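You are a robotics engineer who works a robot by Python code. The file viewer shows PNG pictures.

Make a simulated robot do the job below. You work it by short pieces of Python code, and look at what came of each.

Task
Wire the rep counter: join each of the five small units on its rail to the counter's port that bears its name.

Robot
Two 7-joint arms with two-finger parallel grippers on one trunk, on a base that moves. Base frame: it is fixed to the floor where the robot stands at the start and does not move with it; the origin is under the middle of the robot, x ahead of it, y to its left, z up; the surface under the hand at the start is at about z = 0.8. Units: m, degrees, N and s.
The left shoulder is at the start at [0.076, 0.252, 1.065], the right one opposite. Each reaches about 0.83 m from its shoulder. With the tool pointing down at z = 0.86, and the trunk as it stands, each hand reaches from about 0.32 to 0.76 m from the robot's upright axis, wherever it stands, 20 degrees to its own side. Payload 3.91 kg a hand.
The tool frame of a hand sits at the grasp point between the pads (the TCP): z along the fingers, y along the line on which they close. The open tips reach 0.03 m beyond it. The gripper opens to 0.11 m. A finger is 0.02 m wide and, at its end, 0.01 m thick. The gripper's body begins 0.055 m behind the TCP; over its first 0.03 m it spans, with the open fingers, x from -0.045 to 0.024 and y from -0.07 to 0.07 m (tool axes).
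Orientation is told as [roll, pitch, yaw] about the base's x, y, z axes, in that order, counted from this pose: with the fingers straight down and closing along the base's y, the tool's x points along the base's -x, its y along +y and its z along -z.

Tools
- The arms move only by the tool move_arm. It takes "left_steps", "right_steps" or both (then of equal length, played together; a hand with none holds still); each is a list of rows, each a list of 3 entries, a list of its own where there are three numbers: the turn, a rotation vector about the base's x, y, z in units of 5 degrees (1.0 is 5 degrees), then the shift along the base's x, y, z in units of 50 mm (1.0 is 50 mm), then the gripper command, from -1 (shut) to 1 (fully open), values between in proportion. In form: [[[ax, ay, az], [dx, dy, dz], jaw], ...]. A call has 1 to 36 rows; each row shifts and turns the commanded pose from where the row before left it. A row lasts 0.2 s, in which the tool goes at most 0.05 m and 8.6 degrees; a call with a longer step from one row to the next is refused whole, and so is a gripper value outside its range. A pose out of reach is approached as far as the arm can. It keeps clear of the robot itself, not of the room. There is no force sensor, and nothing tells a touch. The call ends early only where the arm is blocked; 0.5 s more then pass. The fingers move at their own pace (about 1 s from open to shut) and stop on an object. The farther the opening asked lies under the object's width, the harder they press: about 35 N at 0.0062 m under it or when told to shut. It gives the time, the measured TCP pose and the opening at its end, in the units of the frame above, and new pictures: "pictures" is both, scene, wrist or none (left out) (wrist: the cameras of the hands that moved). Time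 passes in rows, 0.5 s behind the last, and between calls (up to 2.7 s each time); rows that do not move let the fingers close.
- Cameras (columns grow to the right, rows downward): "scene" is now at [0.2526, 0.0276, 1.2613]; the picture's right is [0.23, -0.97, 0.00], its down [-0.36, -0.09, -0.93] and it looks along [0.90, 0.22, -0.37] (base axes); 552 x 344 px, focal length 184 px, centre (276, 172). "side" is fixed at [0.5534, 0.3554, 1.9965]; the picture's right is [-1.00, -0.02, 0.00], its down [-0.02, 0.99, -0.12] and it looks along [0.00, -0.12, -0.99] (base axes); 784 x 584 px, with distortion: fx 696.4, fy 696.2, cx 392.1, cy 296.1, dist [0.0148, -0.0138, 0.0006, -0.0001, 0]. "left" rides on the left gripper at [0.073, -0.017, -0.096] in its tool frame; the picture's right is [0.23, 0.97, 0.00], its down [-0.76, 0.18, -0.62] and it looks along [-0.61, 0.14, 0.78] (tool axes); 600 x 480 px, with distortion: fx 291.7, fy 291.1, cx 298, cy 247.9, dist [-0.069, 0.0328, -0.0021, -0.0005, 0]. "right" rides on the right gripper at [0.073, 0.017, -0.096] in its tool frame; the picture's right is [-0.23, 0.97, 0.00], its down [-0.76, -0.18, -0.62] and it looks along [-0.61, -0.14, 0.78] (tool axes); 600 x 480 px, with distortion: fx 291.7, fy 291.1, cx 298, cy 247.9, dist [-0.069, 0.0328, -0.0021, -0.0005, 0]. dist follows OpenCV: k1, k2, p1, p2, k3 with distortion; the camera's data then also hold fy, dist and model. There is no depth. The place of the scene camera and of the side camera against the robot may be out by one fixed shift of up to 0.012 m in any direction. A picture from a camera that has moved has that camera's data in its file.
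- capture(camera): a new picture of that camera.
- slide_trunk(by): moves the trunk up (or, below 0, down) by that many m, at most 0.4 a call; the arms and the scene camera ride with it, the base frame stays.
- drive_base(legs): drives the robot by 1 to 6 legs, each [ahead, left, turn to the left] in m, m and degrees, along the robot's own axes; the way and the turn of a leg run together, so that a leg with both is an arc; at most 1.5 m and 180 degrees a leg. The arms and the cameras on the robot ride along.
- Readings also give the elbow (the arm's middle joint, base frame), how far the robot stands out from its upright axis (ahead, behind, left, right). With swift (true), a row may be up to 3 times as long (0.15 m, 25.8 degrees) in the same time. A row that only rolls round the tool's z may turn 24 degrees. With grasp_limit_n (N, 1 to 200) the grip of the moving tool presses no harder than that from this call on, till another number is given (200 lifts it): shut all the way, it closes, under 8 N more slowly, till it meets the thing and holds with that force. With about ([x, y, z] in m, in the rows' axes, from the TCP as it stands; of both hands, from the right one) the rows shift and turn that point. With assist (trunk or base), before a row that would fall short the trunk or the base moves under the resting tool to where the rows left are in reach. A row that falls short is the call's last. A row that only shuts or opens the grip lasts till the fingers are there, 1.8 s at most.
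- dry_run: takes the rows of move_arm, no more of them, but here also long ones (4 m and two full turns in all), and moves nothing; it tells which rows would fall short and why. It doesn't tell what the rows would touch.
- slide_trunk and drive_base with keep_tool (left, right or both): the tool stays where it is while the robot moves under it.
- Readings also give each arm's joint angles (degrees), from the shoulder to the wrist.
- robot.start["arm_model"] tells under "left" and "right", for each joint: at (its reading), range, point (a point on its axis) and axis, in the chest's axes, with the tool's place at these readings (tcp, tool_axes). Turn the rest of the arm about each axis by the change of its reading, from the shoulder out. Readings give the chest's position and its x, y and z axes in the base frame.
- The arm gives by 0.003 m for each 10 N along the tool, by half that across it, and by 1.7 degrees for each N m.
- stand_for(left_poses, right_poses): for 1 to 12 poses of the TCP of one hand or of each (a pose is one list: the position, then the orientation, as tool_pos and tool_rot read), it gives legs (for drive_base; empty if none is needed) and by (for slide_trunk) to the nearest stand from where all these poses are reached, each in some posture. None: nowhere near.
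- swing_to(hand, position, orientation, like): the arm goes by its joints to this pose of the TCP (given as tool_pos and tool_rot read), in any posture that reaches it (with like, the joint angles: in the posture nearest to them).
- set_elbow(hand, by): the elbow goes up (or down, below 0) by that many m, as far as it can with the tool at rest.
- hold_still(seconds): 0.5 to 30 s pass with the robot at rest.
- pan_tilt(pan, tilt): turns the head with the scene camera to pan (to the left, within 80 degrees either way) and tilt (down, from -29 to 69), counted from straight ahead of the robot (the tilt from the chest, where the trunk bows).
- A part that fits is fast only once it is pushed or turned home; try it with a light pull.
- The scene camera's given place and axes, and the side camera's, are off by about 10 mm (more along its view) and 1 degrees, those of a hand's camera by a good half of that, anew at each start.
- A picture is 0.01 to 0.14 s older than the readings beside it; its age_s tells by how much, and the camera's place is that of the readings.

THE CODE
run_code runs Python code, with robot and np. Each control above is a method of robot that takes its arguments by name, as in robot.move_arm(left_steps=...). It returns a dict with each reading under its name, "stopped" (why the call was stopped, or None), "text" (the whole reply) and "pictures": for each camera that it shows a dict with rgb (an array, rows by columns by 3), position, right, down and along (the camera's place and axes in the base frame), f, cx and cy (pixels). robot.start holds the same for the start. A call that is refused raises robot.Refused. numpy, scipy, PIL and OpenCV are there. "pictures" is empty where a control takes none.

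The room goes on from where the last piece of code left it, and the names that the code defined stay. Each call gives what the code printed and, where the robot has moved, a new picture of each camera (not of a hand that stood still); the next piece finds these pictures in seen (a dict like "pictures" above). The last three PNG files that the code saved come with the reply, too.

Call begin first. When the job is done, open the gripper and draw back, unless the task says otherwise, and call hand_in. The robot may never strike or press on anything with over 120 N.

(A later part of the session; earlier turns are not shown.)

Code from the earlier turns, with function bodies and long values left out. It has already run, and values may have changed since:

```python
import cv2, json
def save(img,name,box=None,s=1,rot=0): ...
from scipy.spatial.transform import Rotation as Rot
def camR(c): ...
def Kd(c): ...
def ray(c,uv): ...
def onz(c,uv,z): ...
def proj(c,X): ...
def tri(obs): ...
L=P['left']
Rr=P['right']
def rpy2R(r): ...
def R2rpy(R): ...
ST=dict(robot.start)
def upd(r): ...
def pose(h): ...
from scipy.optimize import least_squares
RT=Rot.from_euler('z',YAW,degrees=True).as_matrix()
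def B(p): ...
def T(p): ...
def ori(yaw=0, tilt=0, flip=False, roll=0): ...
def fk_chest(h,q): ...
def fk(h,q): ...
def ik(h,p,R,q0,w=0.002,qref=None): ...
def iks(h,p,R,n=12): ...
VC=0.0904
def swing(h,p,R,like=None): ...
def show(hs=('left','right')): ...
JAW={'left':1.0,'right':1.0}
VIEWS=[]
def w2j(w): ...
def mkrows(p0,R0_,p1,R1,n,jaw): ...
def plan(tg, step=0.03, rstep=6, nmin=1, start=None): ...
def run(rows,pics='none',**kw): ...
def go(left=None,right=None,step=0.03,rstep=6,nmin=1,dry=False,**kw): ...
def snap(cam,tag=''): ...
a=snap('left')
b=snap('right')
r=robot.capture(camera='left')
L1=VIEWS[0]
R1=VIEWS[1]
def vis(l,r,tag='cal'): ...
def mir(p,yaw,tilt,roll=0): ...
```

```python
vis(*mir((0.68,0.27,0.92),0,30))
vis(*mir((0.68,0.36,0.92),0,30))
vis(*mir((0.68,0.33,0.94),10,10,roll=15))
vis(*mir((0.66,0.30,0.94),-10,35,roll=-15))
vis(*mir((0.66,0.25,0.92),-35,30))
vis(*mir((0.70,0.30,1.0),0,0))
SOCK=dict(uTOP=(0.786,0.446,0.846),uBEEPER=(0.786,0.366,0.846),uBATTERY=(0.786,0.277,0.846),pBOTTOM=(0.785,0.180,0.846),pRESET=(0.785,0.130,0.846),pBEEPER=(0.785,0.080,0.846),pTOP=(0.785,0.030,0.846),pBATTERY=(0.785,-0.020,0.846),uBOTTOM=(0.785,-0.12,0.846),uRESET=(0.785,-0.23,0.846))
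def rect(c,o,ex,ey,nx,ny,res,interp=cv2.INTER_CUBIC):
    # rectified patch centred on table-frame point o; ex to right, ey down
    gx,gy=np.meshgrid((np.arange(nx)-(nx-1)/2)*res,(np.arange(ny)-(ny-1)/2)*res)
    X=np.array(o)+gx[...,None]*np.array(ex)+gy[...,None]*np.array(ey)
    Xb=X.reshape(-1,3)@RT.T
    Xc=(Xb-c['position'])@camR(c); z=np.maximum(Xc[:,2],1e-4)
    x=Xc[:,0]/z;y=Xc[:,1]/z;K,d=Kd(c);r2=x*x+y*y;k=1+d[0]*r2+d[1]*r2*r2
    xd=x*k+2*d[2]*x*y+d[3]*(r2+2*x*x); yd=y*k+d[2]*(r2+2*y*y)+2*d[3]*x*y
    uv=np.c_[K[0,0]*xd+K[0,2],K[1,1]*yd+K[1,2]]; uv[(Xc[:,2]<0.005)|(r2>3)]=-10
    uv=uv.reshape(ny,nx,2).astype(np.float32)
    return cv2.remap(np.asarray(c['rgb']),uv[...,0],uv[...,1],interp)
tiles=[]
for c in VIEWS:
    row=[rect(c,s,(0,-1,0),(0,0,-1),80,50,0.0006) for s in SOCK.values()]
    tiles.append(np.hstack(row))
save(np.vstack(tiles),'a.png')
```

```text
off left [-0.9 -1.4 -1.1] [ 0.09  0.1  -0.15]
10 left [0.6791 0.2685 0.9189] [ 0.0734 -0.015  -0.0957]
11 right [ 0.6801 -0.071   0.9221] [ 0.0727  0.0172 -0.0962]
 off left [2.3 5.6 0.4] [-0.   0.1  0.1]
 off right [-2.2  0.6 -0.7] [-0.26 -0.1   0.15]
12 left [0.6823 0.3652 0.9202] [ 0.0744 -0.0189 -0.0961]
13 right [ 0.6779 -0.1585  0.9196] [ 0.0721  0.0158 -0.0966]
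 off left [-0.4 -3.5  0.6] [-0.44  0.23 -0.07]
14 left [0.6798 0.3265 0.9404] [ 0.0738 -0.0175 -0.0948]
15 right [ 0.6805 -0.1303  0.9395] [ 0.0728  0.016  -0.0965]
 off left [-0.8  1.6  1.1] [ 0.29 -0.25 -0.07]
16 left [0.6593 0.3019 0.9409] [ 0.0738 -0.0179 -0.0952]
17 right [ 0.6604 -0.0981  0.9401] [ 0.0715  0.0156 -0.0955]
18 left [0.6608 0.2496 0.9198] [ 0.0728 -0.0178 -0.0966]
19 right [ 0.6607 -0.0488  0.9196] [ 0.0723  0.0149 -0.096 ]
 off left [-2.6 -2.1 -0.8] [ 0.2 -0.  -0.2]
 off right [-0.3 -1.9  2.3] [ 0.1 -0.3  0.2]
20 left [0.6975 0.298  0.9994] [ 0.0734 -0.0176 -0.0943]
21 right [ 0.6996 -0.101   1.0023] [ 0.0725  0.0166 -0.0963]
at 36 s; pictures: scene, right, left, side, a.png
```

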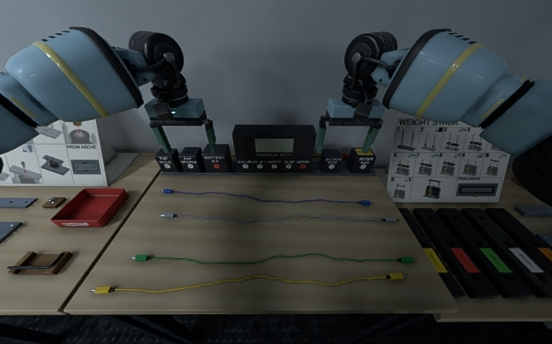

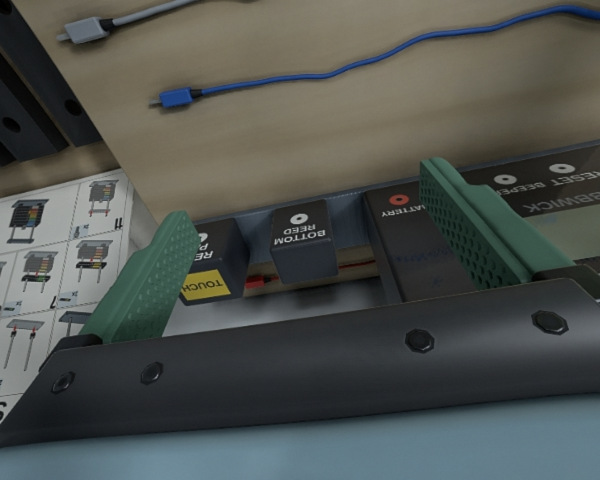

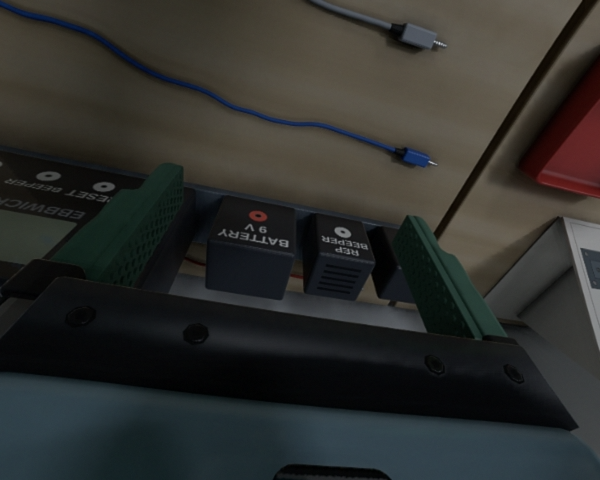

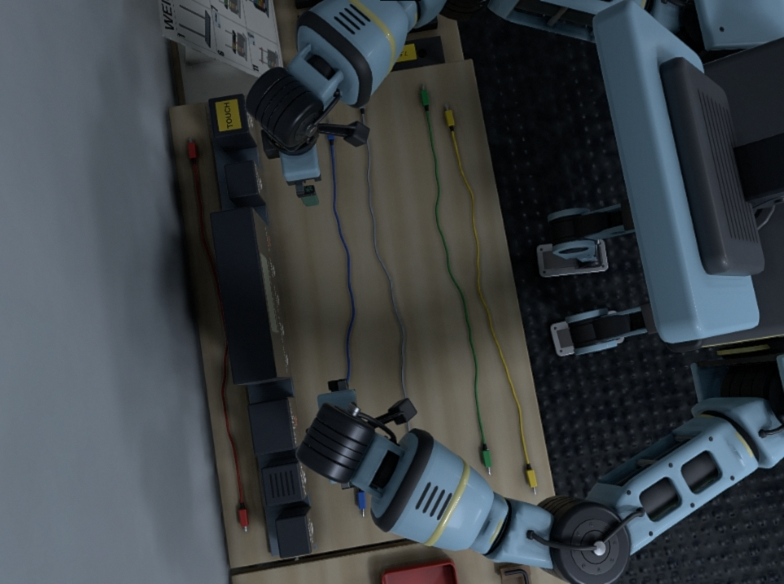

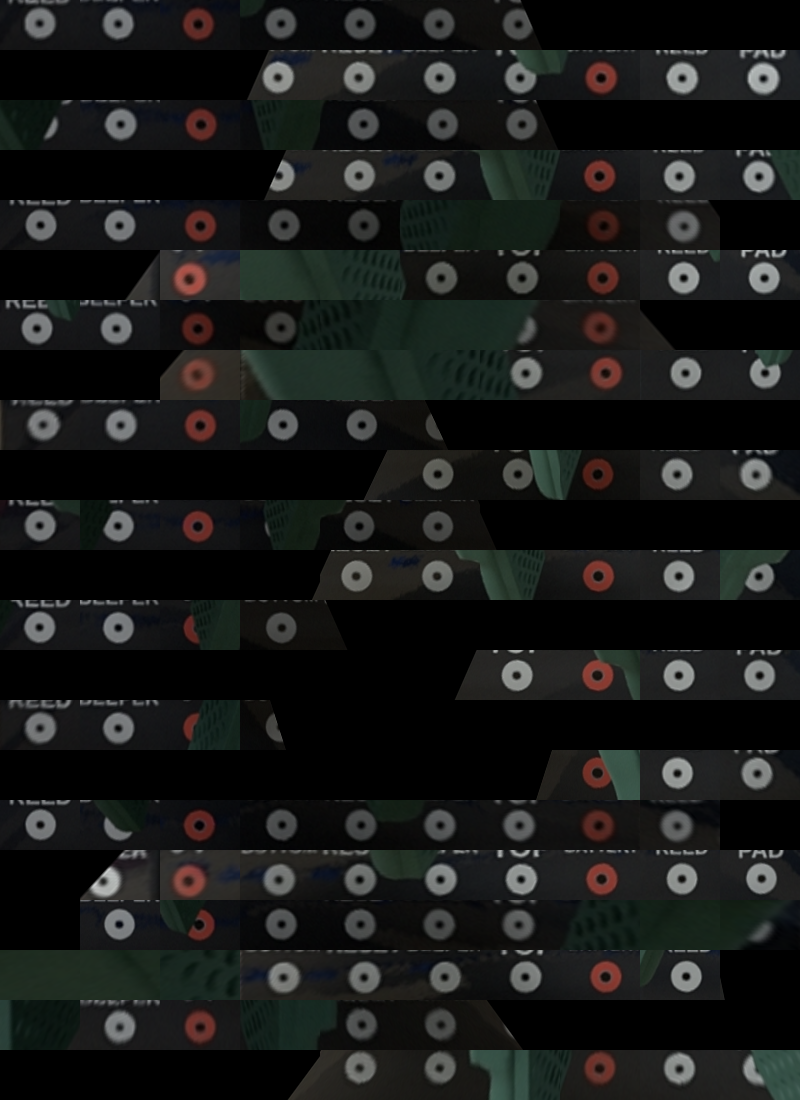

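```python
from scipy import ndimage as ndi
def ringfit(c,s,red=False,res=0.0004,N=101):
    pt=rect(c,s,(0,-1,0),(0,0,-1),N,N,res).astype(np.float32)
    g=pt[...,0]
    yy,xx=np.mgrid[:N,:N]
    # template match
    k=57; ty,tx=np.mgrid[:k,:k]-(k-1)/2; rr=np.hypot(tx,ty)*res
    tpl=((rr<0.009)&(rr>(0.0032 if red else 0.0022))).astype(np.float32); tpl=cv2.GaussianBlur(tpl,(0,0),1.5)
    m=cv2.matchTemplate(g,tpl,cv2.TM_CCOEFF_NORMED); _,sc,_,loc=cv2.minMaxLoc(m)
    cx,cy=loc[0]+(k-1)/2,loc[1]+(k-1)/2
    msk=np.hypot(xx-cx,yy-cy)*res<0.0115
    from scipy.special import erf
    def f(p):
        r=np.hypot(xx[msk]-p[0],yy[msk]-p[1])*res*1000
        return p[2]+p[3]*(0.5*(1-erf((r-p[4])/p[6]))-0.5*(1-erf((r-p[5])/p[6])))-g[msk]
    s_=least_squares(f,[cx,cy,20,100,9,2.5,0.8]); p=s_.x
    rel=np.sqrt(np.mean(s_.fun**2))/max(p[3],1)
    X=np.array(s)+np.array([0,-(p[0]-(N-1)/2)*res,-(p[1]-(N-1)/2)*res])
    return X,sc,rel,p
OBS=[]
for c in VIEWS:
    for n,s in SOCK.items():
        uv=proj(c,B(s))
        if not(12<uv[0]<588 and 12<uv[1]<468) or (B(s)-c['position'])@c['along']<0.05: continue
        X,sc,rel,p=ringfit(c,s,'BATT' in n)
        if sc>0.9 and rel<0.075 and abs(p[4]-9)<0.5:
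            OBS.append((c['id'],n,proj(c,B(X)),p[4],p[5]))
print(len(OBS))
for n in SOCK: print(n,[ (o[0]) for o in OBS if o[1]==n],np.round(np.median([o[3] for o in OBS if o[1]==n]),2),np.round(np.median([o[4] for o in OBS if o[1]==n]),2))
names=list(SOCK)
def corr(c,d):
    R=camR(c); c2=dict(c); c2['position']=c['position']+R@d[:3]; R2=R@Rot.from_rotvec(d[3:]).as_matrix()
    c2['right'],c2['down'],c2['along']=R2.T; return c2
def res_(x):
    D={'left':x[:6],'right':x[6:12]}; Xs=x[12:].reshape(-1,3); out=[]
    cs={i:corr(VIEWS[i],D[VIEWS[i]['cam']]) for i in set(o[0] for o in OBS)}
    for i,n,uv,_,_ in OBS: out+=list(proj(cs[i],B(Xs[names.index(n)]))-uv)
    return np.r_[out,x[:3]/0.006*0.2,x[6:9]/0.006*0.2,x[3:6]/0.01*0.2,x[9:12]/0.01*0.2]
s=least_squares(res_,np.r_[np.zeros(12),np.array(list(SOCK.values())).ravel()],loss='soft_l1',f_scale=0.4,x_scale=0.001)
x=s.x; print('rms',np.sqrt(np.mean(s.fun[:-12]**2)))
cov=np.linalg.inv(s.jac.T@s.jac)*np.mean(s.fun[:-12]**2); sd=np.sqrt(np.diag(cov))
print(x[:12].reshape(4,3)*1000,sd[:12].reshape(4,3)*1000)
for n,X,e in zip(names,x[12:].reshape(-1,3),sd[12:].reshape(-1,3)): print(n,X,e*1000)
rr=s.fun[:-12].reshape(-1,2)
for i in range(len(VIEWS)):
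    m=[k for k,o in enumerate(OBS) if o[0]==i]
    if m: print(i,len(m),rr[m].mean(0).round(2),rr[m].std(0).round(2))
```

```text
103
uTOP [0, 4, 6, 8, 10, 12, 14, 16] 9.14 2.31
uBEEPER [0, 2, 4, 6, 8, 12, 14, 18, 20] 9.15 2.33
uBATTERY [0, 2, 4, 5, 6, 7, 8, 10, 16, 17, 20] 9.14 3.13
pBOTTOM [0, 1, 4, 6, 8, 12, 16, 17, 18, 19] 9.15 2.4
pRESET [0, 1, 2, 3, 4, 8, 11, 16, 17, 18, 19, 20, 21] 9.15 2.43
pBEEPER [0, 1, 2, 3, 5, 10, 16, 17, 18, 19, 20, 21] 9.15 2.41
pTOP [2, 5, 7, 13, 16, 17, 18, 19] 9.2 2.41
pBATTERY [1, 3, 5, 6, 7, 9, 11, 13, 16, 17, 19, 21] 9.17 3.22
uBOTTOM [1, 3, 4, 5, 7, 9, 11, 13, 15, 16, 17, 19, 21] 9.16 2.48
uRESET [1, 3, 5, 9, 13, 15, 17] 9.19 2.42
rms 0.5969243162725664
[[ 0.3976  3.0166 -0.9233]
 [ 3.9322  9.6864 -8.9345]
 [-0.7447  3.0605  5.8552]
 [-2.9124  9.3093 -5.354 ]] [[0.9199 1.3435 0.5675]
 [3.1823 2.5663 1.6894]
 [1.0657 1.1697 0.6425]
 [2.6657 2.5505 1.7113]]
uTOP [0.7862 0.4502 0.8452] [1.4498 1.2481 1.2122]
uBEEPER [0.7863 0.3698 0.8462] [1.1976 0.7773 1.1565]
uBATTERY [0.787  0.2804 0.8463] [0.8158 0.7499 0.949 ]
pBOTTOM [0.7883 0.1807 0.8463] [0.6343 0.6644 0.9029]
pRESET [0.7889 0.1307 0.8467] [0.6653 0.6487 0.8796]
pBEEPER [0.79   0.0808 0.8464] [0.7046 0.7041 0.889 ]
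pTOP [0.7898 0.0304 0.8468] [0.8105 0.8004 0.921 ]
pBATTERY [ 0.791  -0.0195  0.8465] [1.0075 0.7522 0.9931]
uBOTTOM [ 0.7911 -0.1196  0.8471] [0.9947 0.7146 0.9621]
uRESET [ 0.7918 -0.2287  0.8473] [2.3087 1.5609 1.5486]
0 6 [-0.24 -1.  ] [0.2  0.13]
1 6 [0.76 0.22] [0.52 0.15]
2 5 [ 1.19 -0.64] [0.52 0.25]
3 5 [-0.07 -0.37] [0.34 0.09]
4 6 [0.78 0.07] [0.55 0.12]
5 6 [-0.26  0.47] [0.28 0.24]
6 5 [-1.05  0.37] [0.22 0.07]
7 4 [ 0.42 -0.66] [0.23 0.2 ]
8 5 [-0.05  0.3 ] [0.08 0.1 ]
9 3 [ 0.5  -0.45] [0.75 0.2 ]
10 3 [-0.77 -0.1 ] [0.11 0.03]
11 3 [-0.48 -0.21] [0.11 0.13]
12 3 [0.36 0.12] [0.22 0.17]
13 4 [-0.55 -0.09] [1.02 0.35]
14 2 [ 0.17 -0.1 ] [0.12 0.04]
15 2 [0.38 0.65] [0.09 0.07]
16 8 [0.16 0.26] [0.32 0.14]
17 8 [0.3  0.42] [0.3  0.11]
18 5 [-0.25 -0.56] [0.26 0.31]
19 6 [-0.11  0.01] [0.1  0.11]
20 4 [-0.12  0.36] [0.44 0.18]
21 4 [-0.63 -1.25] [0.27 0.3 ]
at 36 s; pictures: none, as the robot has not moved
```

```python
MNT={}
for h in ('left','right'):
    vs=[c for c in VIEWS if c['cam']==h]
    ps=np.array([c['tool'][1].T@(c['position']-c['tool'][0]) for c in vs])
    Rs=Rot.from_matrix([c['tool'][1].T@camR(c) for c in vs]); Rm=Rs.mean()
    print(h,ps.mean(0),ps.std(0)*1000,(Rs*Rm.inv()).as_rotvec(degrees=True).std(0)); print(Rm.as_matrix())
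    MNT[h]=(np.array([0.073,-0.017 if h=='left' else 0.017,-0.096]),Rm.as_matrix())
for i in range(3):
    r=upd(robot.hold_still(seconds=0.5)); c=robot.capture(camera='left')['pictures']['left']
    print(r['left_tool_pos'],r['left_tool_rot'],c['position'],c['along'],r['left_joint angles'],r['chest position'],r['left_elbow'])
# tiny out-and-back moves
for i in range(5):
    r=upd(robot.move_arm(left_steps=[[[0,0,0],[0,0,0.2],1],[[0,0,0],[0,0,-0.2],1],[[0,0,0],[0,0,0],1]],pictures='wrist')); c=snap('left','rep')
    X,sc,rel,p=ringfit(c,SOCK['uBEEPER'])
    print(r['left_tool_pos'],r['left_tool_rot'],r['pictures']['left']['position'],c['position'],c['along'],r['left_joint angles'],proj(c,B(X)),X)
```

```text
left [ 0.0736 -0.0173 -0.0957] [0.4623 1.0769 0.8115] [0.0638 0.0737 0.0812]
[[ 0.227  -0.7616 -0.607 ]
 [ 0.9739  0.1775  0.1416]
 [-0.0001 -0.6233  0.782 ]]
right [ 0.0724  0.0157 -0.0962] [0.8076 0.7372 0.4466] [0.09   0.0731 0.1031]
[[-0.2274 -0.7618 -0.6066]
 [ 0.9738 -0.1779 -0.1416]
 [-0.     -0.6229  0.7823]]
[0.6286, 0.4245, 0.9993] [0.2, -0.1, 10.7] [0.5595 0.3933 1.0934] [ 0.5706  0.2547 -0.7808] [135.5, 25.6, -91.9, 62.8, -81.1, 99.0, -142.6] [0.1003, 0.1093, 1.0752] [0.3445, 0.5344, 1.138]
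[0.6286, 0.4245, 0.9992] [0.2, -0.1, 10.7] [0.5595 0.3933 1.0933] [ 0.5704  0.2547 -0.7809] [135.5, 25.6, -91.9, 62.8, -81.1, 99.0, -142.6] [0.1003, 0.1093, 1.0752] [0.3445, 0.5344, 1.138]
[0.6286, 0.4245, 0.9992] [0.2, -0.1, 10.7] [0.5595 0.3933 1.0933] [ 0.5705  0.2547 -0.7809] [135.5, 25.6, -91.9, 62.8, -81.1, 99.0, -142.6] [0.1003, 0.1093, 1.0752] [0.3445, 0.5344, 1.138]
[0.6284, 0.4244, 0.999] [0.2, -0.1, 10.7] [0.5593 0.3932 1.0931] [0.5593 0.3932 1.0931] [ 0.5703  0.255  -0.7809] [135.6, 25.6, -92.8, 62.9, -80.6, 98.4, -142.6] [342.2275 232.0789] [0.786  0.3661 0.8447]
[0.6282, 0.4259, 0.9983] [0.2, -0.1, 10.7] [0.5607 0.394  1.0935] [0.5607 0.394  1.0935] [ 0.571  0.256 -0.78 ] [135.4, 25.7, -92.7, 62.8, -80.7, 98.4, -142.8] [341.7034 231.8609] [0.786  0.3654 0.8479]
[0.6284, 0.4262, 0.9984] [0.2, -0.1, 10.7] [0.561  0.3943 1.0936] [0.561  0.3943 1.0936] [ 0.5706  0.256  -0.7803] [135.4, 25.6, -92.5, 62.7, -80.8, 98.5, -142.8] [341.6129 231.7737] [0.786  0.3654 0.8481]
[0.629, 0.4261, 0.9982] [0.2, -0.1, 10.7] [0.5606 0.3948 1.0951] [0.5606 0.3948 1.0951] [ 0.5699  0.2543 -0.7814] [135.4, 25.6, -92.4, 62.6, -80.9, 98.6, -142.8] [341.6461 231.0102] [0.786  0.3661 0.847 ]
[0.6288, 0.426, 0.9978] [0.2, -0.1, 10.7] [0.5604 0.3948 1.0947] [0.5604 0.3948 1.0947] [ 0.5698  0.2541 -0.7815] [135.3, 25.6, -92.2, 62.7, -81.0, 98.7, -142.8] [341.6056 231.3743] [0.786  0.3661 0.8469]
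at 42 s; pictures: scene, side
```

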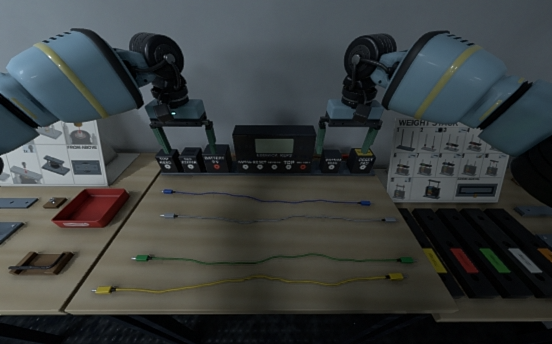

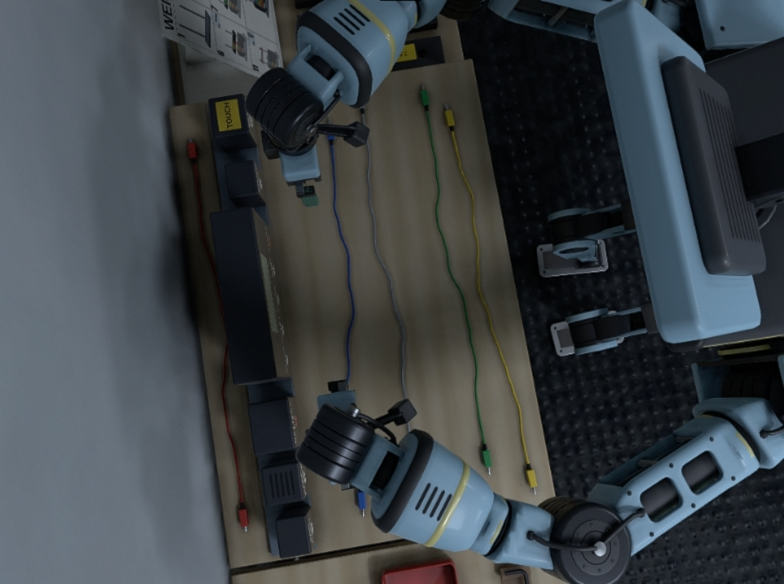

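```python
CMD={}
def est(h):
    return pose(h)
go(left=((0.78,0.38,1.03),ori(75,10)),right=((0.78,-0.17,1.03),ori(-75,10)),dry=True)
go(left=((0.78,0.38,1.03),ori(75,10)),right=((0.78,-0.17,1.03),ori(-75,10)));show()
a=snap('left','red');b=snap('right','red')
```

```text
left hand would fall short: row 12, 13 (row 12: the arm is stretched; short by 0.004 m and 2.0 degrees; no clear posture reaches the last pose from here; it does with the base 0.1 m ahead and 0.0 to the left; it does with the tool turned by [-2.0, -29.0, -5.0] degrees about the base axes; with assist the robot looks for a place from which the rows are in reach)
right hand would fall short: row 12, 13 (row 12: the arm is stretched; short by 0.004 m and 2.0 degrees; no clear posture reaches the last pose from here; it does with the base 0.1 m ahead and 0.0 to the left; it does with the tool turned by [13.0, -27.0, 5.0] degrees about the base axes; with assist the robot looks for a place from which the rows are in reach)
 off left [-10.7  -8.5  -1. ] [-0.82  0.38 -7.18]
 off right [-7.5  9.  -4.4] [1.04 0.68 8.55]
left T [0.7693 0.3715 1.029 ] rpy [ 0.1 -9.1 67.8] w 0.1098 q [136.6, 4.8, -98.2, 10.1, -89.5, 100.3, -108.9] elb [0.4611 0.3411 1.1432]
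right T [ 0.7725 -0.161   1.0256] rpy [ -0.3  -8.8 -66.4] w 0.11 q [136.5, 3.9, -97.6, 13.2, -89.0, 100.5, -105.7] elb [ 0.4592 -0.1544  1.1424]
at 45 s; pictures: scene, right, left, side
```

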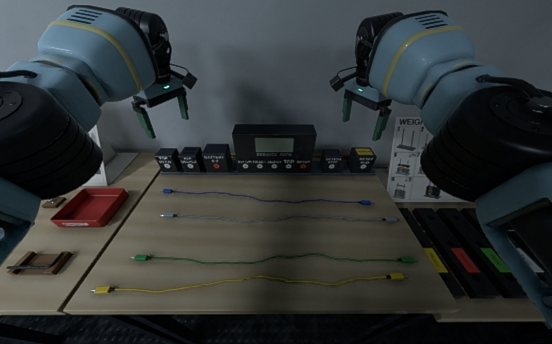

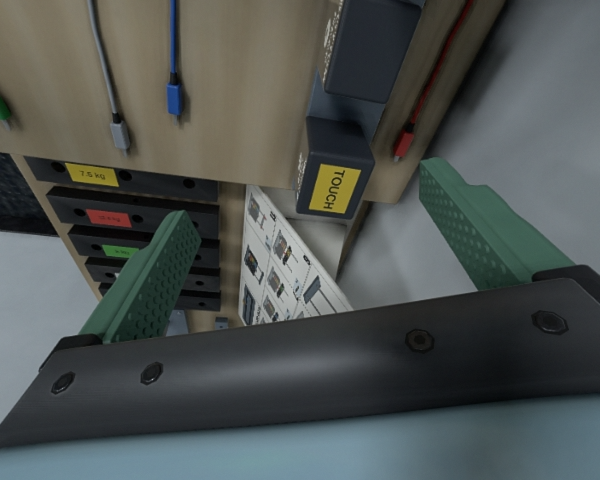

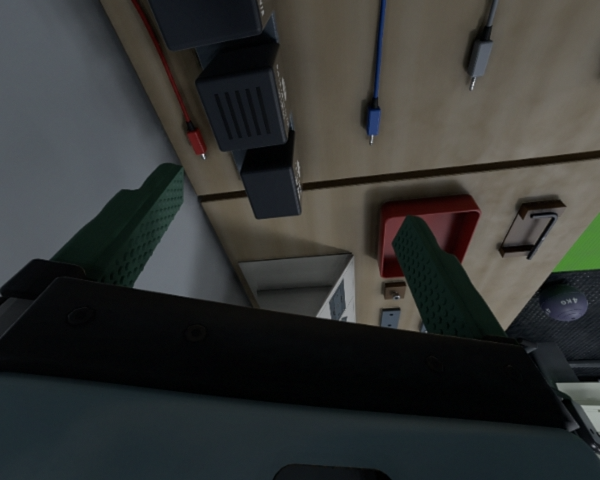

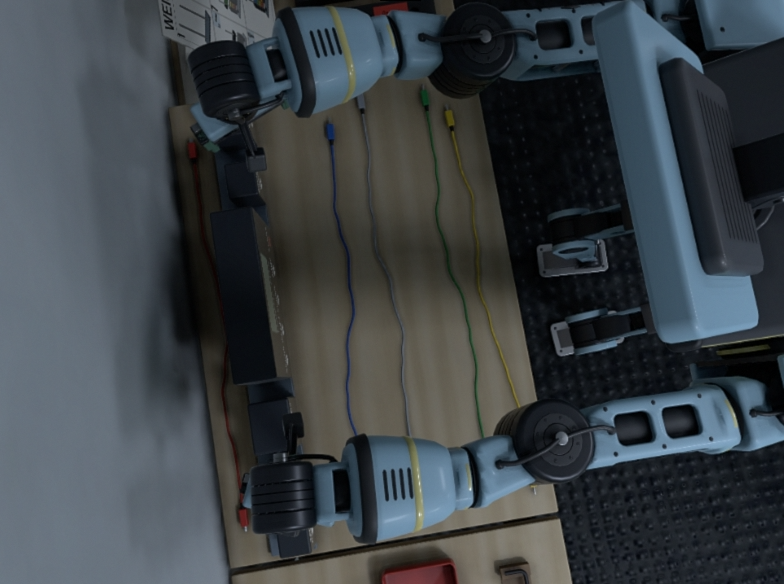

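```python
# fuse camera reading and tool reading into one nominal camera pose
MNT['left']=(np.array([0.073,-0.017,-0.096]),MNT['left'][1]);MNT['right']=(np.array([0.073,0.017,-0.096]),MNT['right'][1])
def fuse(c):
    h=c['cam'];mp,mR=MNT[h]; p,R=c['tool']
    U,_,Vt=np.linalg.svd(camR(c));Rc=U@Vt
    R1=Rc@mR.T; Rf=Rot.from_matrix([R1,R]).mean().as_matrix()
    pf=0.5*(p+(c['position']-Rf@mp))
    return pf,Rf
def mkcam(c,tp,tR,d):
    mp,mR=MNT[c['cam']]; c2=dict(c); c2['position']=tp+tR@mp; c2['right'],c2['down'],c2['along']=(tR@mR).T
    return corr(c2,d)
def BA(mode):
    ids=sorted(set(o[0] for o in OBS)); base={}
    for i in ids:
        c=VIEWS[i]
        base[i]=c if mode=='cam' else mkcam(c,*(c['tool'] if mode=='tool' else fuse(c)),np.zeros(6))
    def res_(x):
        D={'left':x[:6],'right':x[6:12]}; Xs=x[12:].reshape(-1,3); out=[]
        cs={i:corr(base[i],D[VIEWS[i]['cam']]) for i in ids}
        for i,n,uv,_,_ in OBS: out+=list(proj(cs[i],B(Xs[names.index(n)]))-uv)
        return np.r_[out,x[:3]/0.006*0.2,x[6:9]/0.006*0.2,x[3:6]/0.01*0.2,x[9:12]/0.01*0.2]
    s=least_squares(res_,np.r_[np.zeros(12),np.array(list(SOCK.values())).ravel()],x_scale=0.001)
    print(mode,'rms',np.sqrt(np.mean(s.fun[:-12]**2)),s.x[:12]*1000); return s.x
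for m in ('cam','tool','fuse'): x=BA(m)
DC={'left':x[:6],'right':x[6:12]}
print(x[12:].reshape(-1,3))
def cc(c): return mkcam(c,*fuse(c),DC[c['cam']]) if c['cam'] in DC else c
def topv(c,u,v,z,w=0.12,res=0.0003,grid=0.01,hh=None):
    nx=int(w/res); ny=int((hh or w)/res)
    im=rect(c,(u,v,z),(0,-1,0),(-1,0,0),nx,ny,res)
    im=np.clip(im.astype(float)*(150/max(np.percentile(im,90),1)),0,255).astype(np.uint8)
    if grid:
        for g in np.arange(np.ceil((v-w/2)/grid),np.floor((v+w/2)/grid)+1):
            px=int(round((nx-1)/2-(g*grid-v)/res)); cv2.line(im,(px,0),(px,6),(255,255,0),1)
            if g%2==0: cv2.putText(im,'%.2f'%(g*grid),(px-14,18),0,0.35,(255,255,0),1)
        H=hh or w
        for g in np.arange(np.ceil((u-H/2)/grid),np.floor((u+H/2)/grid)+1):
            py=int(round((ny-1)/2-(g*grid-u)/res)); cv2.line(im,(0,py),(6,py),(255,255,0),1)
            if g%2==0: cv2.putText(im,'%.2f'%(g*grid),(8,py+4),0,0.35,(255,255,0),1)
    return im
A_=cc(a);B_=cc(b)
save(np.hstack([topv(A_,0.87,0.43,0.807,0.18),topv(B_,0.87,-0.21,0.807,0.18)]),'a.png')
save(np.hstack([topv(A_,0.65,0.42,0.807,0.18),topv(B_,0.65,-0.21,0.807,0.18)]),'b.png')
```

```text
cam rms 0.581561683805469 [ 0.1454  3.0653 -1.0877  4.6942 10.5817 -8.0008 -0.8131  2.4313  6.1868 -3.6833  8.8301 -5.4806]
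tool rms 0.6210754070682856 [ 0.1458  1.5349 -0.4002  2.8017  9.5462 -4.0172  3.0478  0.731   4.7064 -7.2847 -7.4987 -5.8169]
fuse rms 0.4145975242063827 [ 0.1348  2.1987 -0.6702  3.6179  9.9901 -5.9489  1.3298  1.5065  5.3588 -5.5446  0.0068 -5.8008]
[[ 0.7868  0.4504  0.845 ]
 [ 0.7871  0.3701  0.8455]
 [ 0.7886  0.2802  0.8447]
 [ 0.7892  0.1806  0.8451]
 [ 0.7892  0.1304  0.8455]
 [ 0.7897  0.0805  0.8454]
 [ 0.7898  0.0306  0.8455]
 [ 0.7903 -0.0195  0.8455]
 [ 0.7912 -0.1197  0.8454]
 [ 0.7909 -0.2294  0.8462]]
at 45 s; pictures: a.png, b.png
```

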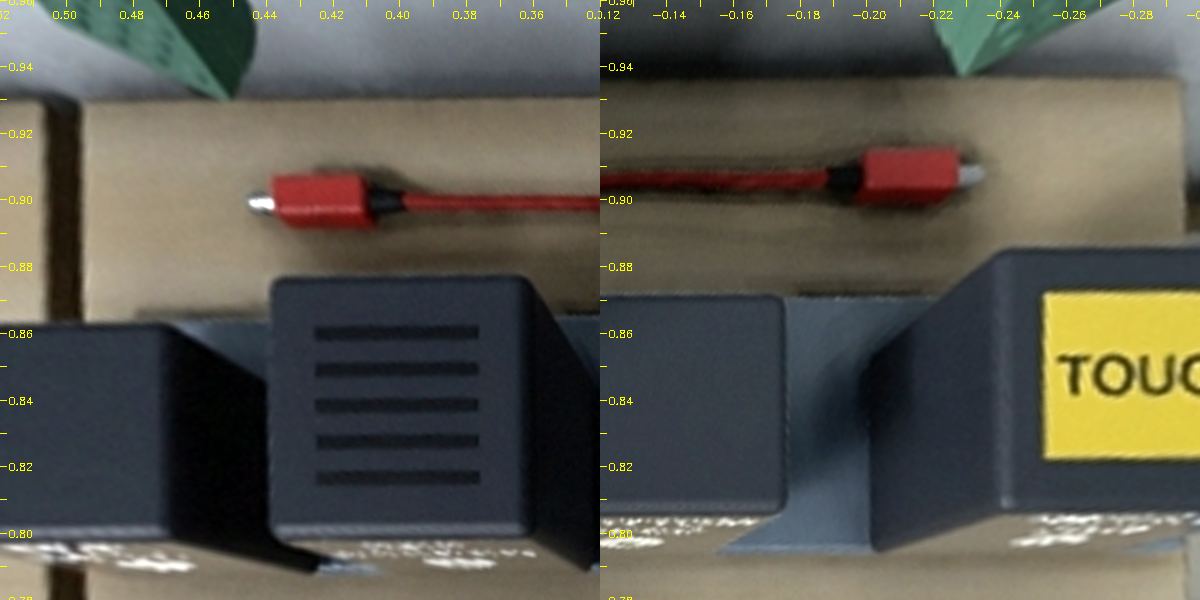

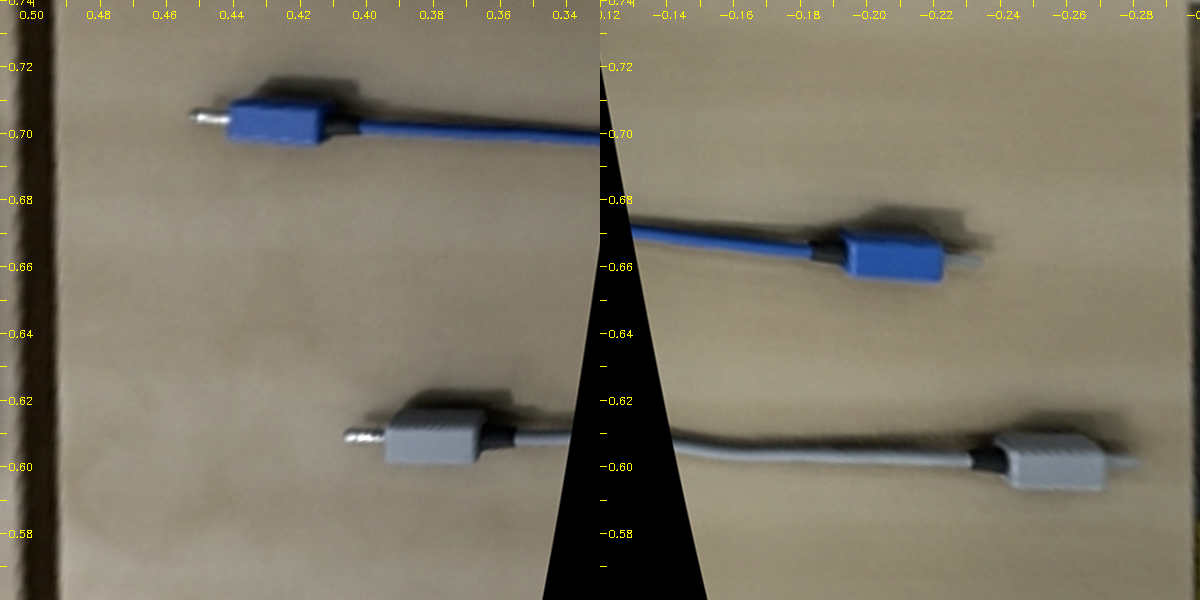

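```python
sd_=snap('side','wall');sn_=snap('scene','wall')
def enh(im,s1=1.5,s2=15,k=12):
    g=np.log(cv2.GaussianBlur(im.astype(np.float32).mean(2),(0,0),s1)+1)
    return np.clip(128+k*100*(g-cv2.GaussianBlur(g,(0,0),s2)),0,255).astype(np.uint8)
rows=[]
for uw in (0.94,):
    for c in (sd_,sn_,A_,B_):
        im=rect(c,(uw,0.1,0.98),(0,-1,0),(0,0,-1),600,220,0.002)
        rows.append(np.hstack([np.clip(im*1.8,0,255).astype(np.uint8),np.dstack([enh(im)]*3)]))
save(np.vstack(rows),'a.png')
```

```text
at 45 s; pictures: a.png
```

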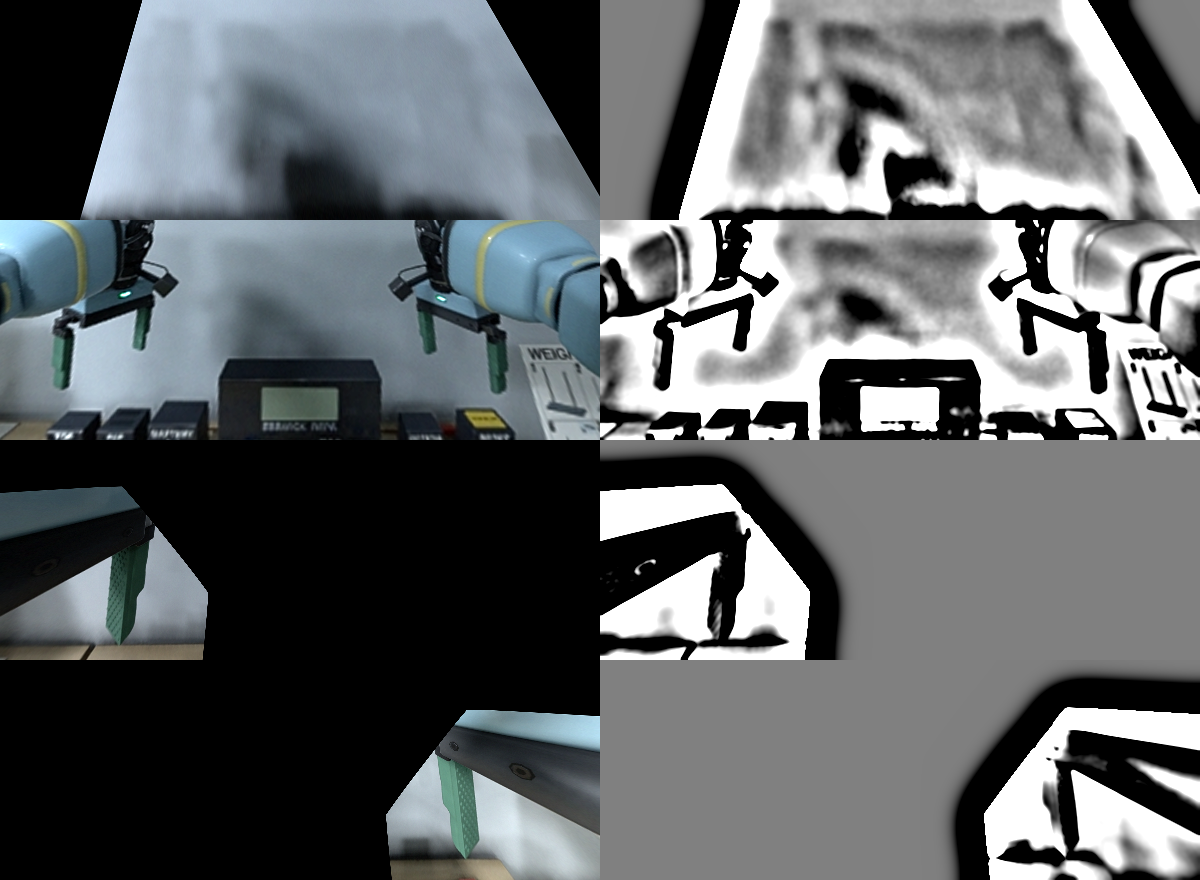

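```python
def vis(l,r,tag='cal',**kw):
    go(left=l,right=r,**kw)
    out=[]
    if l is not None: out.append(snap('left',tag))
    if r is not None: out.append(snap('right',tag))
    print([(c['id'],c['cam']) for c in out])
    return out
vis(((0.70,0.36,1.0),ori(45,10)),((0.67,-0.16,1.0),ori(-45,10)))
vis(((0.70,0.40,0.90),ori(20,10)),((0.665,-0.20,0.90),ori(-20,10)))
vis(((0.69,0.41,0.89),ori(60,20)),((0.655,-0.20,0.89),ori(-60,20)))
go(left=((0.70,0.41,0.88),ori(90,28)),right=((0.66,-0.20,0.88),ori(-90,28)),dry=True)
show()
```

```text
off left [ 1.2  0.4 -1.4] [ 0.28 -0.28  0.2 ]
 off right [-3.1 -1.6  1. ] [-0.21 -0.07  0.08]
[(31, 'left'), (32, 'right')]
 off left [ 1.7 -0.1  2. ] [-0.1   0.28 -0.2 ]
[(33, 'left'), (34, 'right')]
 off left [-1.8 -0.  -0.7] [ 0.09 -0.05  0.3 ]
 off right [ 0.8  1.3 -1.3] [0.17 0.1  0.2 ]
[(35, 'left'), (36, 'right')]
every row is in reach
left T [0.6882 0.41   0.8893] rpy [ -0.  -20.1  60.3] w 0.1098 q [128.8, 39.5, -103.1, 81.9, -102.9, 86.9, -76.7] elb [0.4068 0.5308 1.1056]
right T [ 0.6558 -0.1987  0.8887] rpy [ -0.  -19.8 -59.8] w 0.11 q [128.1, 41.1, -100.8, 91.7, -103.8, 90.3, -69.2] elb [ 0.4068 -0.3592  1.1015]
at 51 s; pictures: scene, right, left, side
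```

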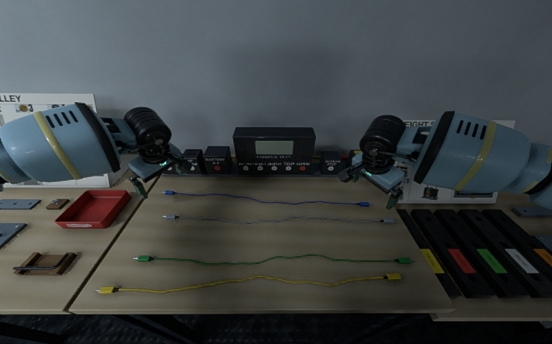

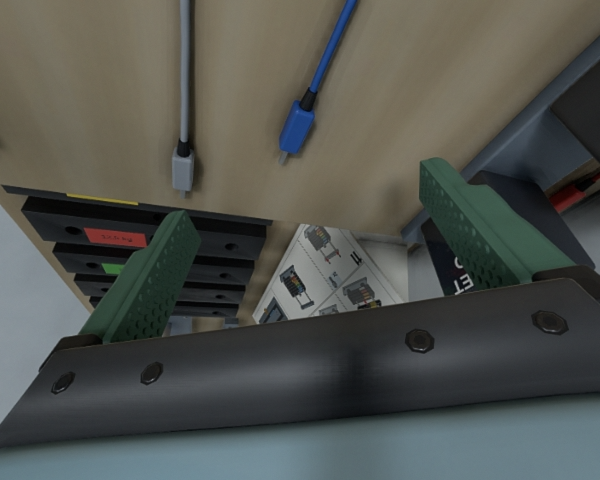

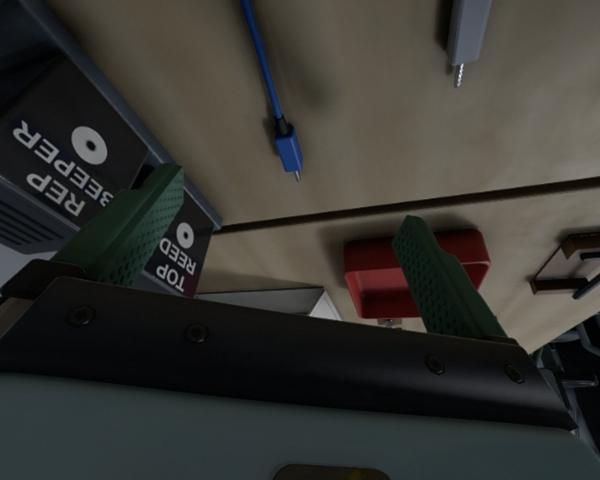

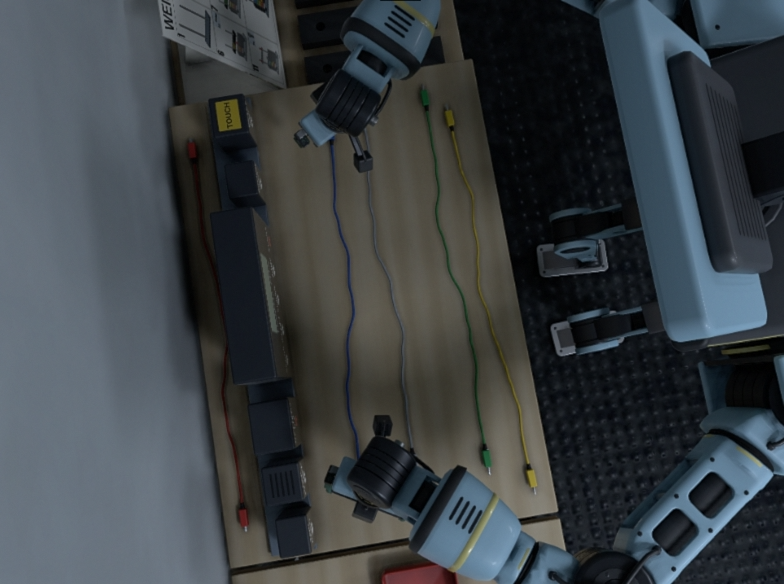

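```python
def crop(c,uv,r=40,s=6,gain=None):
    x0,y0=int(round(uv[0]))-r,int(round(uv[1]))-r
    M=np.array([[s,0,-x0*s+(s-1)/2],[0,s,-y0*s+(s-1)/2]],float)
    im=cv2.warpAffine(np.asarray(c['rgb']),M,(2*r*s,2*r*s),flags=cv2.INTER_CUBIC)
    g=gain or 170/max(np.percentile(im,97),1)
    return np.clip(im*float(g),0,255).astype(np.uint8),M
t=[]
for i in (31,33,35): t.append(crop(VIEWS[i],proj(cc(VIEWS[i]),B((0.703,0.428,0.806))),40,5)[0])
t2=[]
for i in (32,34,36): t2.append(crop(VIEWS[i],proj(cc(VIEWS[i]),B((0.663,-0.21,0.806))),40,5)[0])
save(np.vstack([np.hstack(t),np.hstack(t2)]),'a.png')
t=[topv(cc(VIEWS[i]),0.703,0.425,0.806,0.08,0.0002) for i in (31,33,35)]
t2=[topv(cc(VIEWS[i]),0.663,-0.205,0.806,0.08,0.0002) for i in (32,34,36)]
save(np.vstack([np.hstack(t),np.hstack(t2)]),'b.png')
```

```text
at 51 s; pictures: a.png, b.png
```

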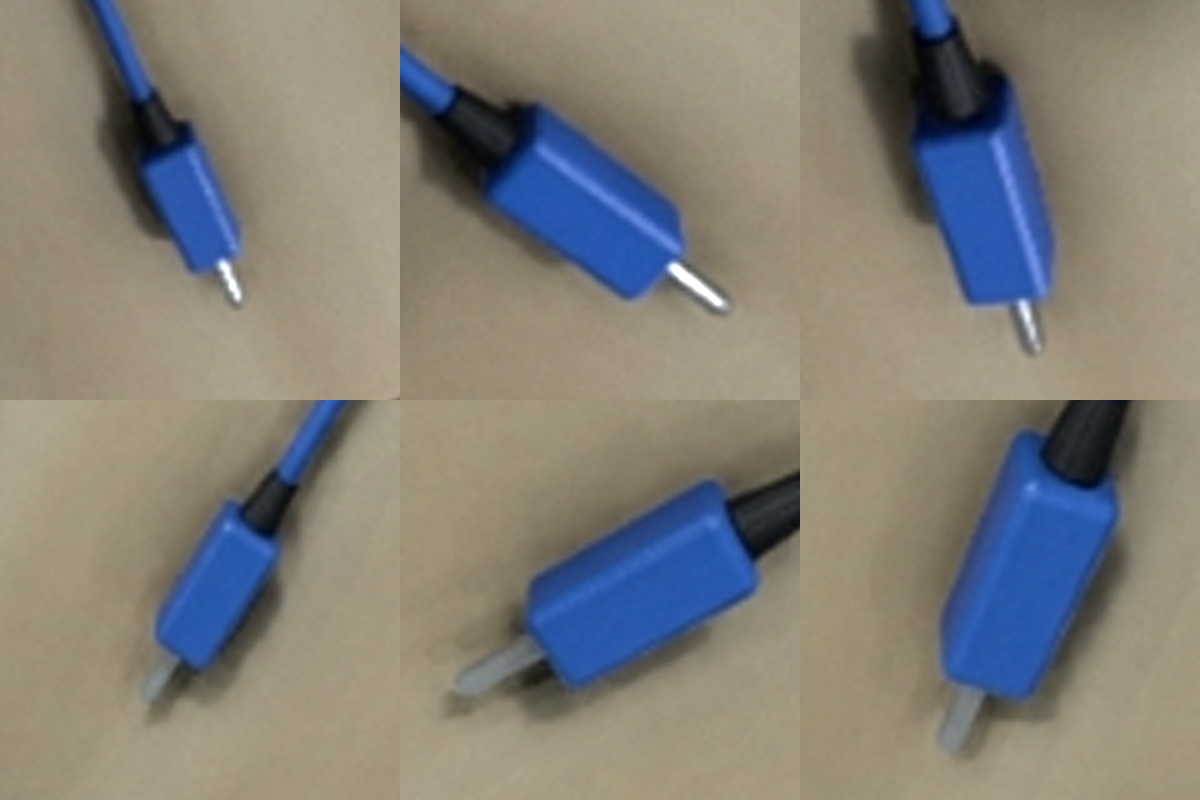

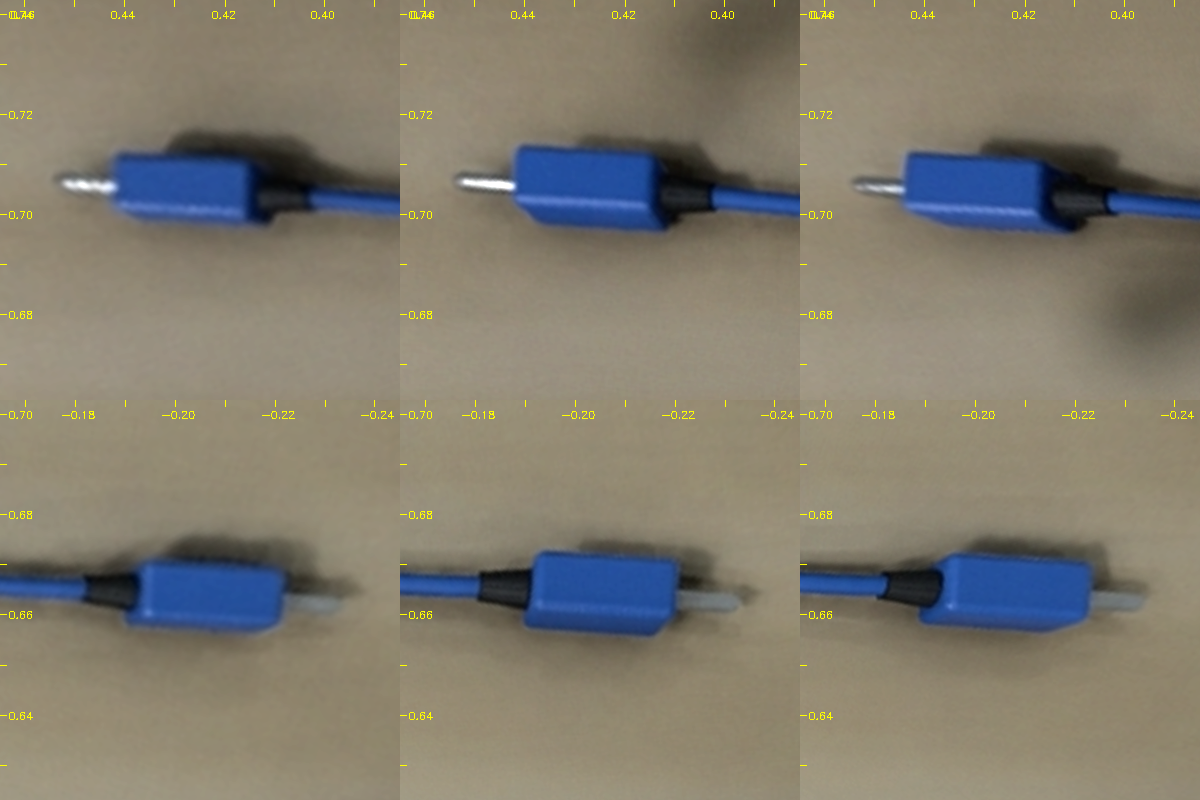

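```python
from scipy.spatial import ConvexHull
DIM=dict(L=0.026,W=0.012,H=0.012,r=0.0012)
_sp=np.array([[np.cos(a)*np.cos(b),np.sin(a)*np.cos(b),np.sin(b)] for a in np.radians([0,30,60,90]) for b in np.radians([0,30,60,90])])
def boxpts(L,W,H,r):
    out=[]
    for sx in(-1,1):
        for sy in(-1,1):
            for sz in(-1,1):
                out.append((np.array([L/2-r,W/2-r,H/2-r])+r*_sp)*[sx,sy,sz])
    return np.vstack(out)
def cyl(x0,x1,r0,r1,n=16):
    a=np.linspace(0,2*np.pi,n,endpoint=False)
    return np.vstack([np.c_[np.full(n,x0),r0*np.cos(a),r0*np.sin(a)],np.c_[np.full(n,x1),r1*np.cos(a),r1*np.sin(a)]])
def hull2(c,Xb):
    uv=proj(c,Xb); h=ConvexHull(uv); return uv[h.vertices],h.equations
def plugR(yaw,pitch=0,roll=0): return Rot.from_euler('xyz',[roll,-pitch,yaw],degrees=True).as_matrix()  # table frame; x toward tip, pitch>0 tip up
def bil(im,uv): return np.stack([ndi.map_coordinates(im[...,k],[uv[...,1],uv[...,0]],order=1,mode='nearest') for k in range(im.shape[2])],-1)
def feat(c):
    if 'F' not in c:
        im=cv2.GaussianBlur(np.asarray(c['rgb']).astype(np.float32),(0,0),0.6)
        c['F']=im
    return c['F']
def edges(c,poly,rng=4,skip=None,sp=1.0):
    # colour edge points along normals of convex polygon
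    P_=np.vstack([poly,poly[:1]]); cen=poly.mean(0); pts=[];nr=[]
    for a,b in zip(P_[:-1],P_[1:]):
        l=np.linalg.norm(b-a)
        if l<3: continue
        n=np.array([(b-a)[1],-(b-a)[0]])/l
        if n@(a-cen)<0:n=-n
        for t in np.arange(0.7,l-0.7,sp): pts.append(a+(b-a)*t/l);nr.append(n)
    pts=np.array(pts);nr=np.array(nr)
    if skip is not None:
        k=~skip(pts);pts=pts[k];nr=nr[k]
    k=(pts[:,0]>5)&(pts[:,0]<c['rgb'].shape[1]-5)&(pts[:,1]>5)&(pts[:,1]<c['rgb'].shape[0]-5);pts=pts[k];nr=nr[k]
    ts=np.arange(-rng-1,rng+1.01,0.25)
    prof=bil(feat(c),pts[:,None]+ts[None,:,None]*nr[:,None])
    ch=prof/(prof.sum(2,keepdims=True)+30)
    F=np.concatenate([ch*5,np.log(prof.sum(2,keepdims=True)+30)*0.25],2)
    Fi=np.concatenate([prof/100*WI,F*WC],2)
    g=np.linalg.norm(Fi[:,4:]-Fi[:,:-4],axis=2); tg=ts[2:-2]
    out=[];ww=[]
    for i in range(len(pts)):
        gi=g[i]*np.exp(-0.5*(tg/(rng*1.0))**2); j=np.argmax(gi)
        if 0<j<len(tg)-1:
            lo,hi=max(j-4,0),min(j+5,len(tg)); w=np.maximum(g[i,lo:hi]-0.5*g[i,j],0); t=(w@tg[lo:hi])/w.sum()
            out.append(pts[i]+t*nr[i]);ww.append(g[i,j])
    return np.array(out),np.array(ww)
WI,WC=1.0,0.5
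def sdist(eq,pts): return (pts@eq[:,:2].T+eq[:,2]).max(1)
def parts(p,R,dim=None,red=False):
    d=dim or DIM; L=d['L']
    pin=cyl(L/2,L/2+0.0095,0.00275,0.00275) if red else np.vstack([cyl(L/2,L/2+0.0125,0.00175,0.00175),cyl(L/2,L/2+0.014,0.0007,0.0007)])
    return [(X@R.T+p)@RT.T for X in (boxpts(**d),pin,cyl(-L/2,-L/2-0.012,0.004,0.0026))]
def fitplug(cs,p,yaw,free='uvy',dim=None,red=False,rngs=(5,3,2,1.5),pitch=0,roll=0):
    keys='uvzypqLWH'; d=dict(dim or DIM)
    val=np.array([*p,yaw,pitch,roll,d['L'],d['W'],d['H']]); idx=[keys.index(k) for k in free]
    sc=np.array([.001,.001,.001,1,1,1,.001,.001,.001])[idx]
    def unpack(x):
        v=val.copy();v[idx]=x*sc
        return v[:3],plugR(*v[3:6]),dict(L=v[6],W=v[7],H=v[8],r=d['r']),v
    x=val[idx]/sc
    for rng in rngs:
        pp,R,dd,_=unpack(x);E=[]
        for c in cs:
            bx,pin,boot=parts(pp,R,dd,red); e1=hull2(c,pin)[1];e2=hull2(c,boot)[1]
            E.append(edges(c,hull2(c,bx)[0],rng,lambda q:(sdist(e1,q)<1.5)|(sdist(e2,q)<2))[0])
        def f(x):
            pp,R,dd,_=unpack(x); bx=parts(pp,R,dd,red)[0]
            return np.concatenate([sdist(hull2(c,bx)[1],e) for c,e in zip(cs,E) if len(e)])
        s=least_squares(f,x,loss='cauchy',f_scale=0.2*rng+0.1,diff_step=None,x_scale=1); x=s.x
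    return unpack(x)[3],np.median(np.abs(s.fun))
def overlay(c,p,R,red=False,r=36,s=5,dim=None,extra=()):
    ps=parts(p,R,dim,red); im,M=crop(c,proj(c,B(p)),r,s)
    for X in list(ps)+list(extra):
        h=hull2(c,X)[0]@M[:,:2].T+M[:,2]
        cv2.polylines(im,[np.round(h*16).astype(np.int32)],True,(255,0,255),1,cv2.LINE_AA,4)
    return im
t=[]
for ids,p0,y0 in (((31,33,35),(0.705,0.426,0.806),88),((32,34,36),(0.6635,-0.206,0.806),-93)):
    cs=[cc(VIEWS[i]) for i in ids]
    v,e=fitplug(cs,p0,y0,'uvzyLWH');print(v,e)
    row=[]
    for c in cs:
        v1,e=fitplug([c],p0,y0,'uvyLWH');print('  ',v1,e)
        row.append(overlay(c,v1[:3],plugR(*v1[3:6]),dim=dict(L=v1[6],W=v1[7],H=v1[8],r=0.0012)))
    t.append(np.hstack(row))
save(np.vstack(t),'a.png')
```

```text
[ 0.7038  0.4252  0.8085 86.772   0.      0.      0.0263  0.0112  0.0114] 0.34849498637683496
   [ 0.7051  0.4264  0.806  87.3416  0.      0.      0.026   0.0115  0.0119] 0.05834650476086267
   [ 0.7051  0.4262  0.806  86.6537  0.      0.      0.0271  0.0113  0.0118] 0.0325288026180246
   [ 0.7041  0.4262  0.806  87.1293  0.      0.      0.0261  0.0113  0.0126] 0.07525244113961094
[  0.6638  -0.2047   0.8068 -93.9221   0.       0.       0.0275   0.0113   0.0119] 0.13265518674762689
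   [  0.6637  -0.2057   0.806  -93.6395   0.       0.       0.0275   0.0114   0.0117] 0.02873515167578944
   [  0.664   -0.2048   0.806  -93.8498   0.       0.       0.0276   0.011    0.0126] 0.06027470784759714
   [  0.6642  -0.2055   0.806  -93.8948   0.       0.       0.0273   0.0116   0.0117] 0.042307955252510965
at 51 s; pictures: a.png
```

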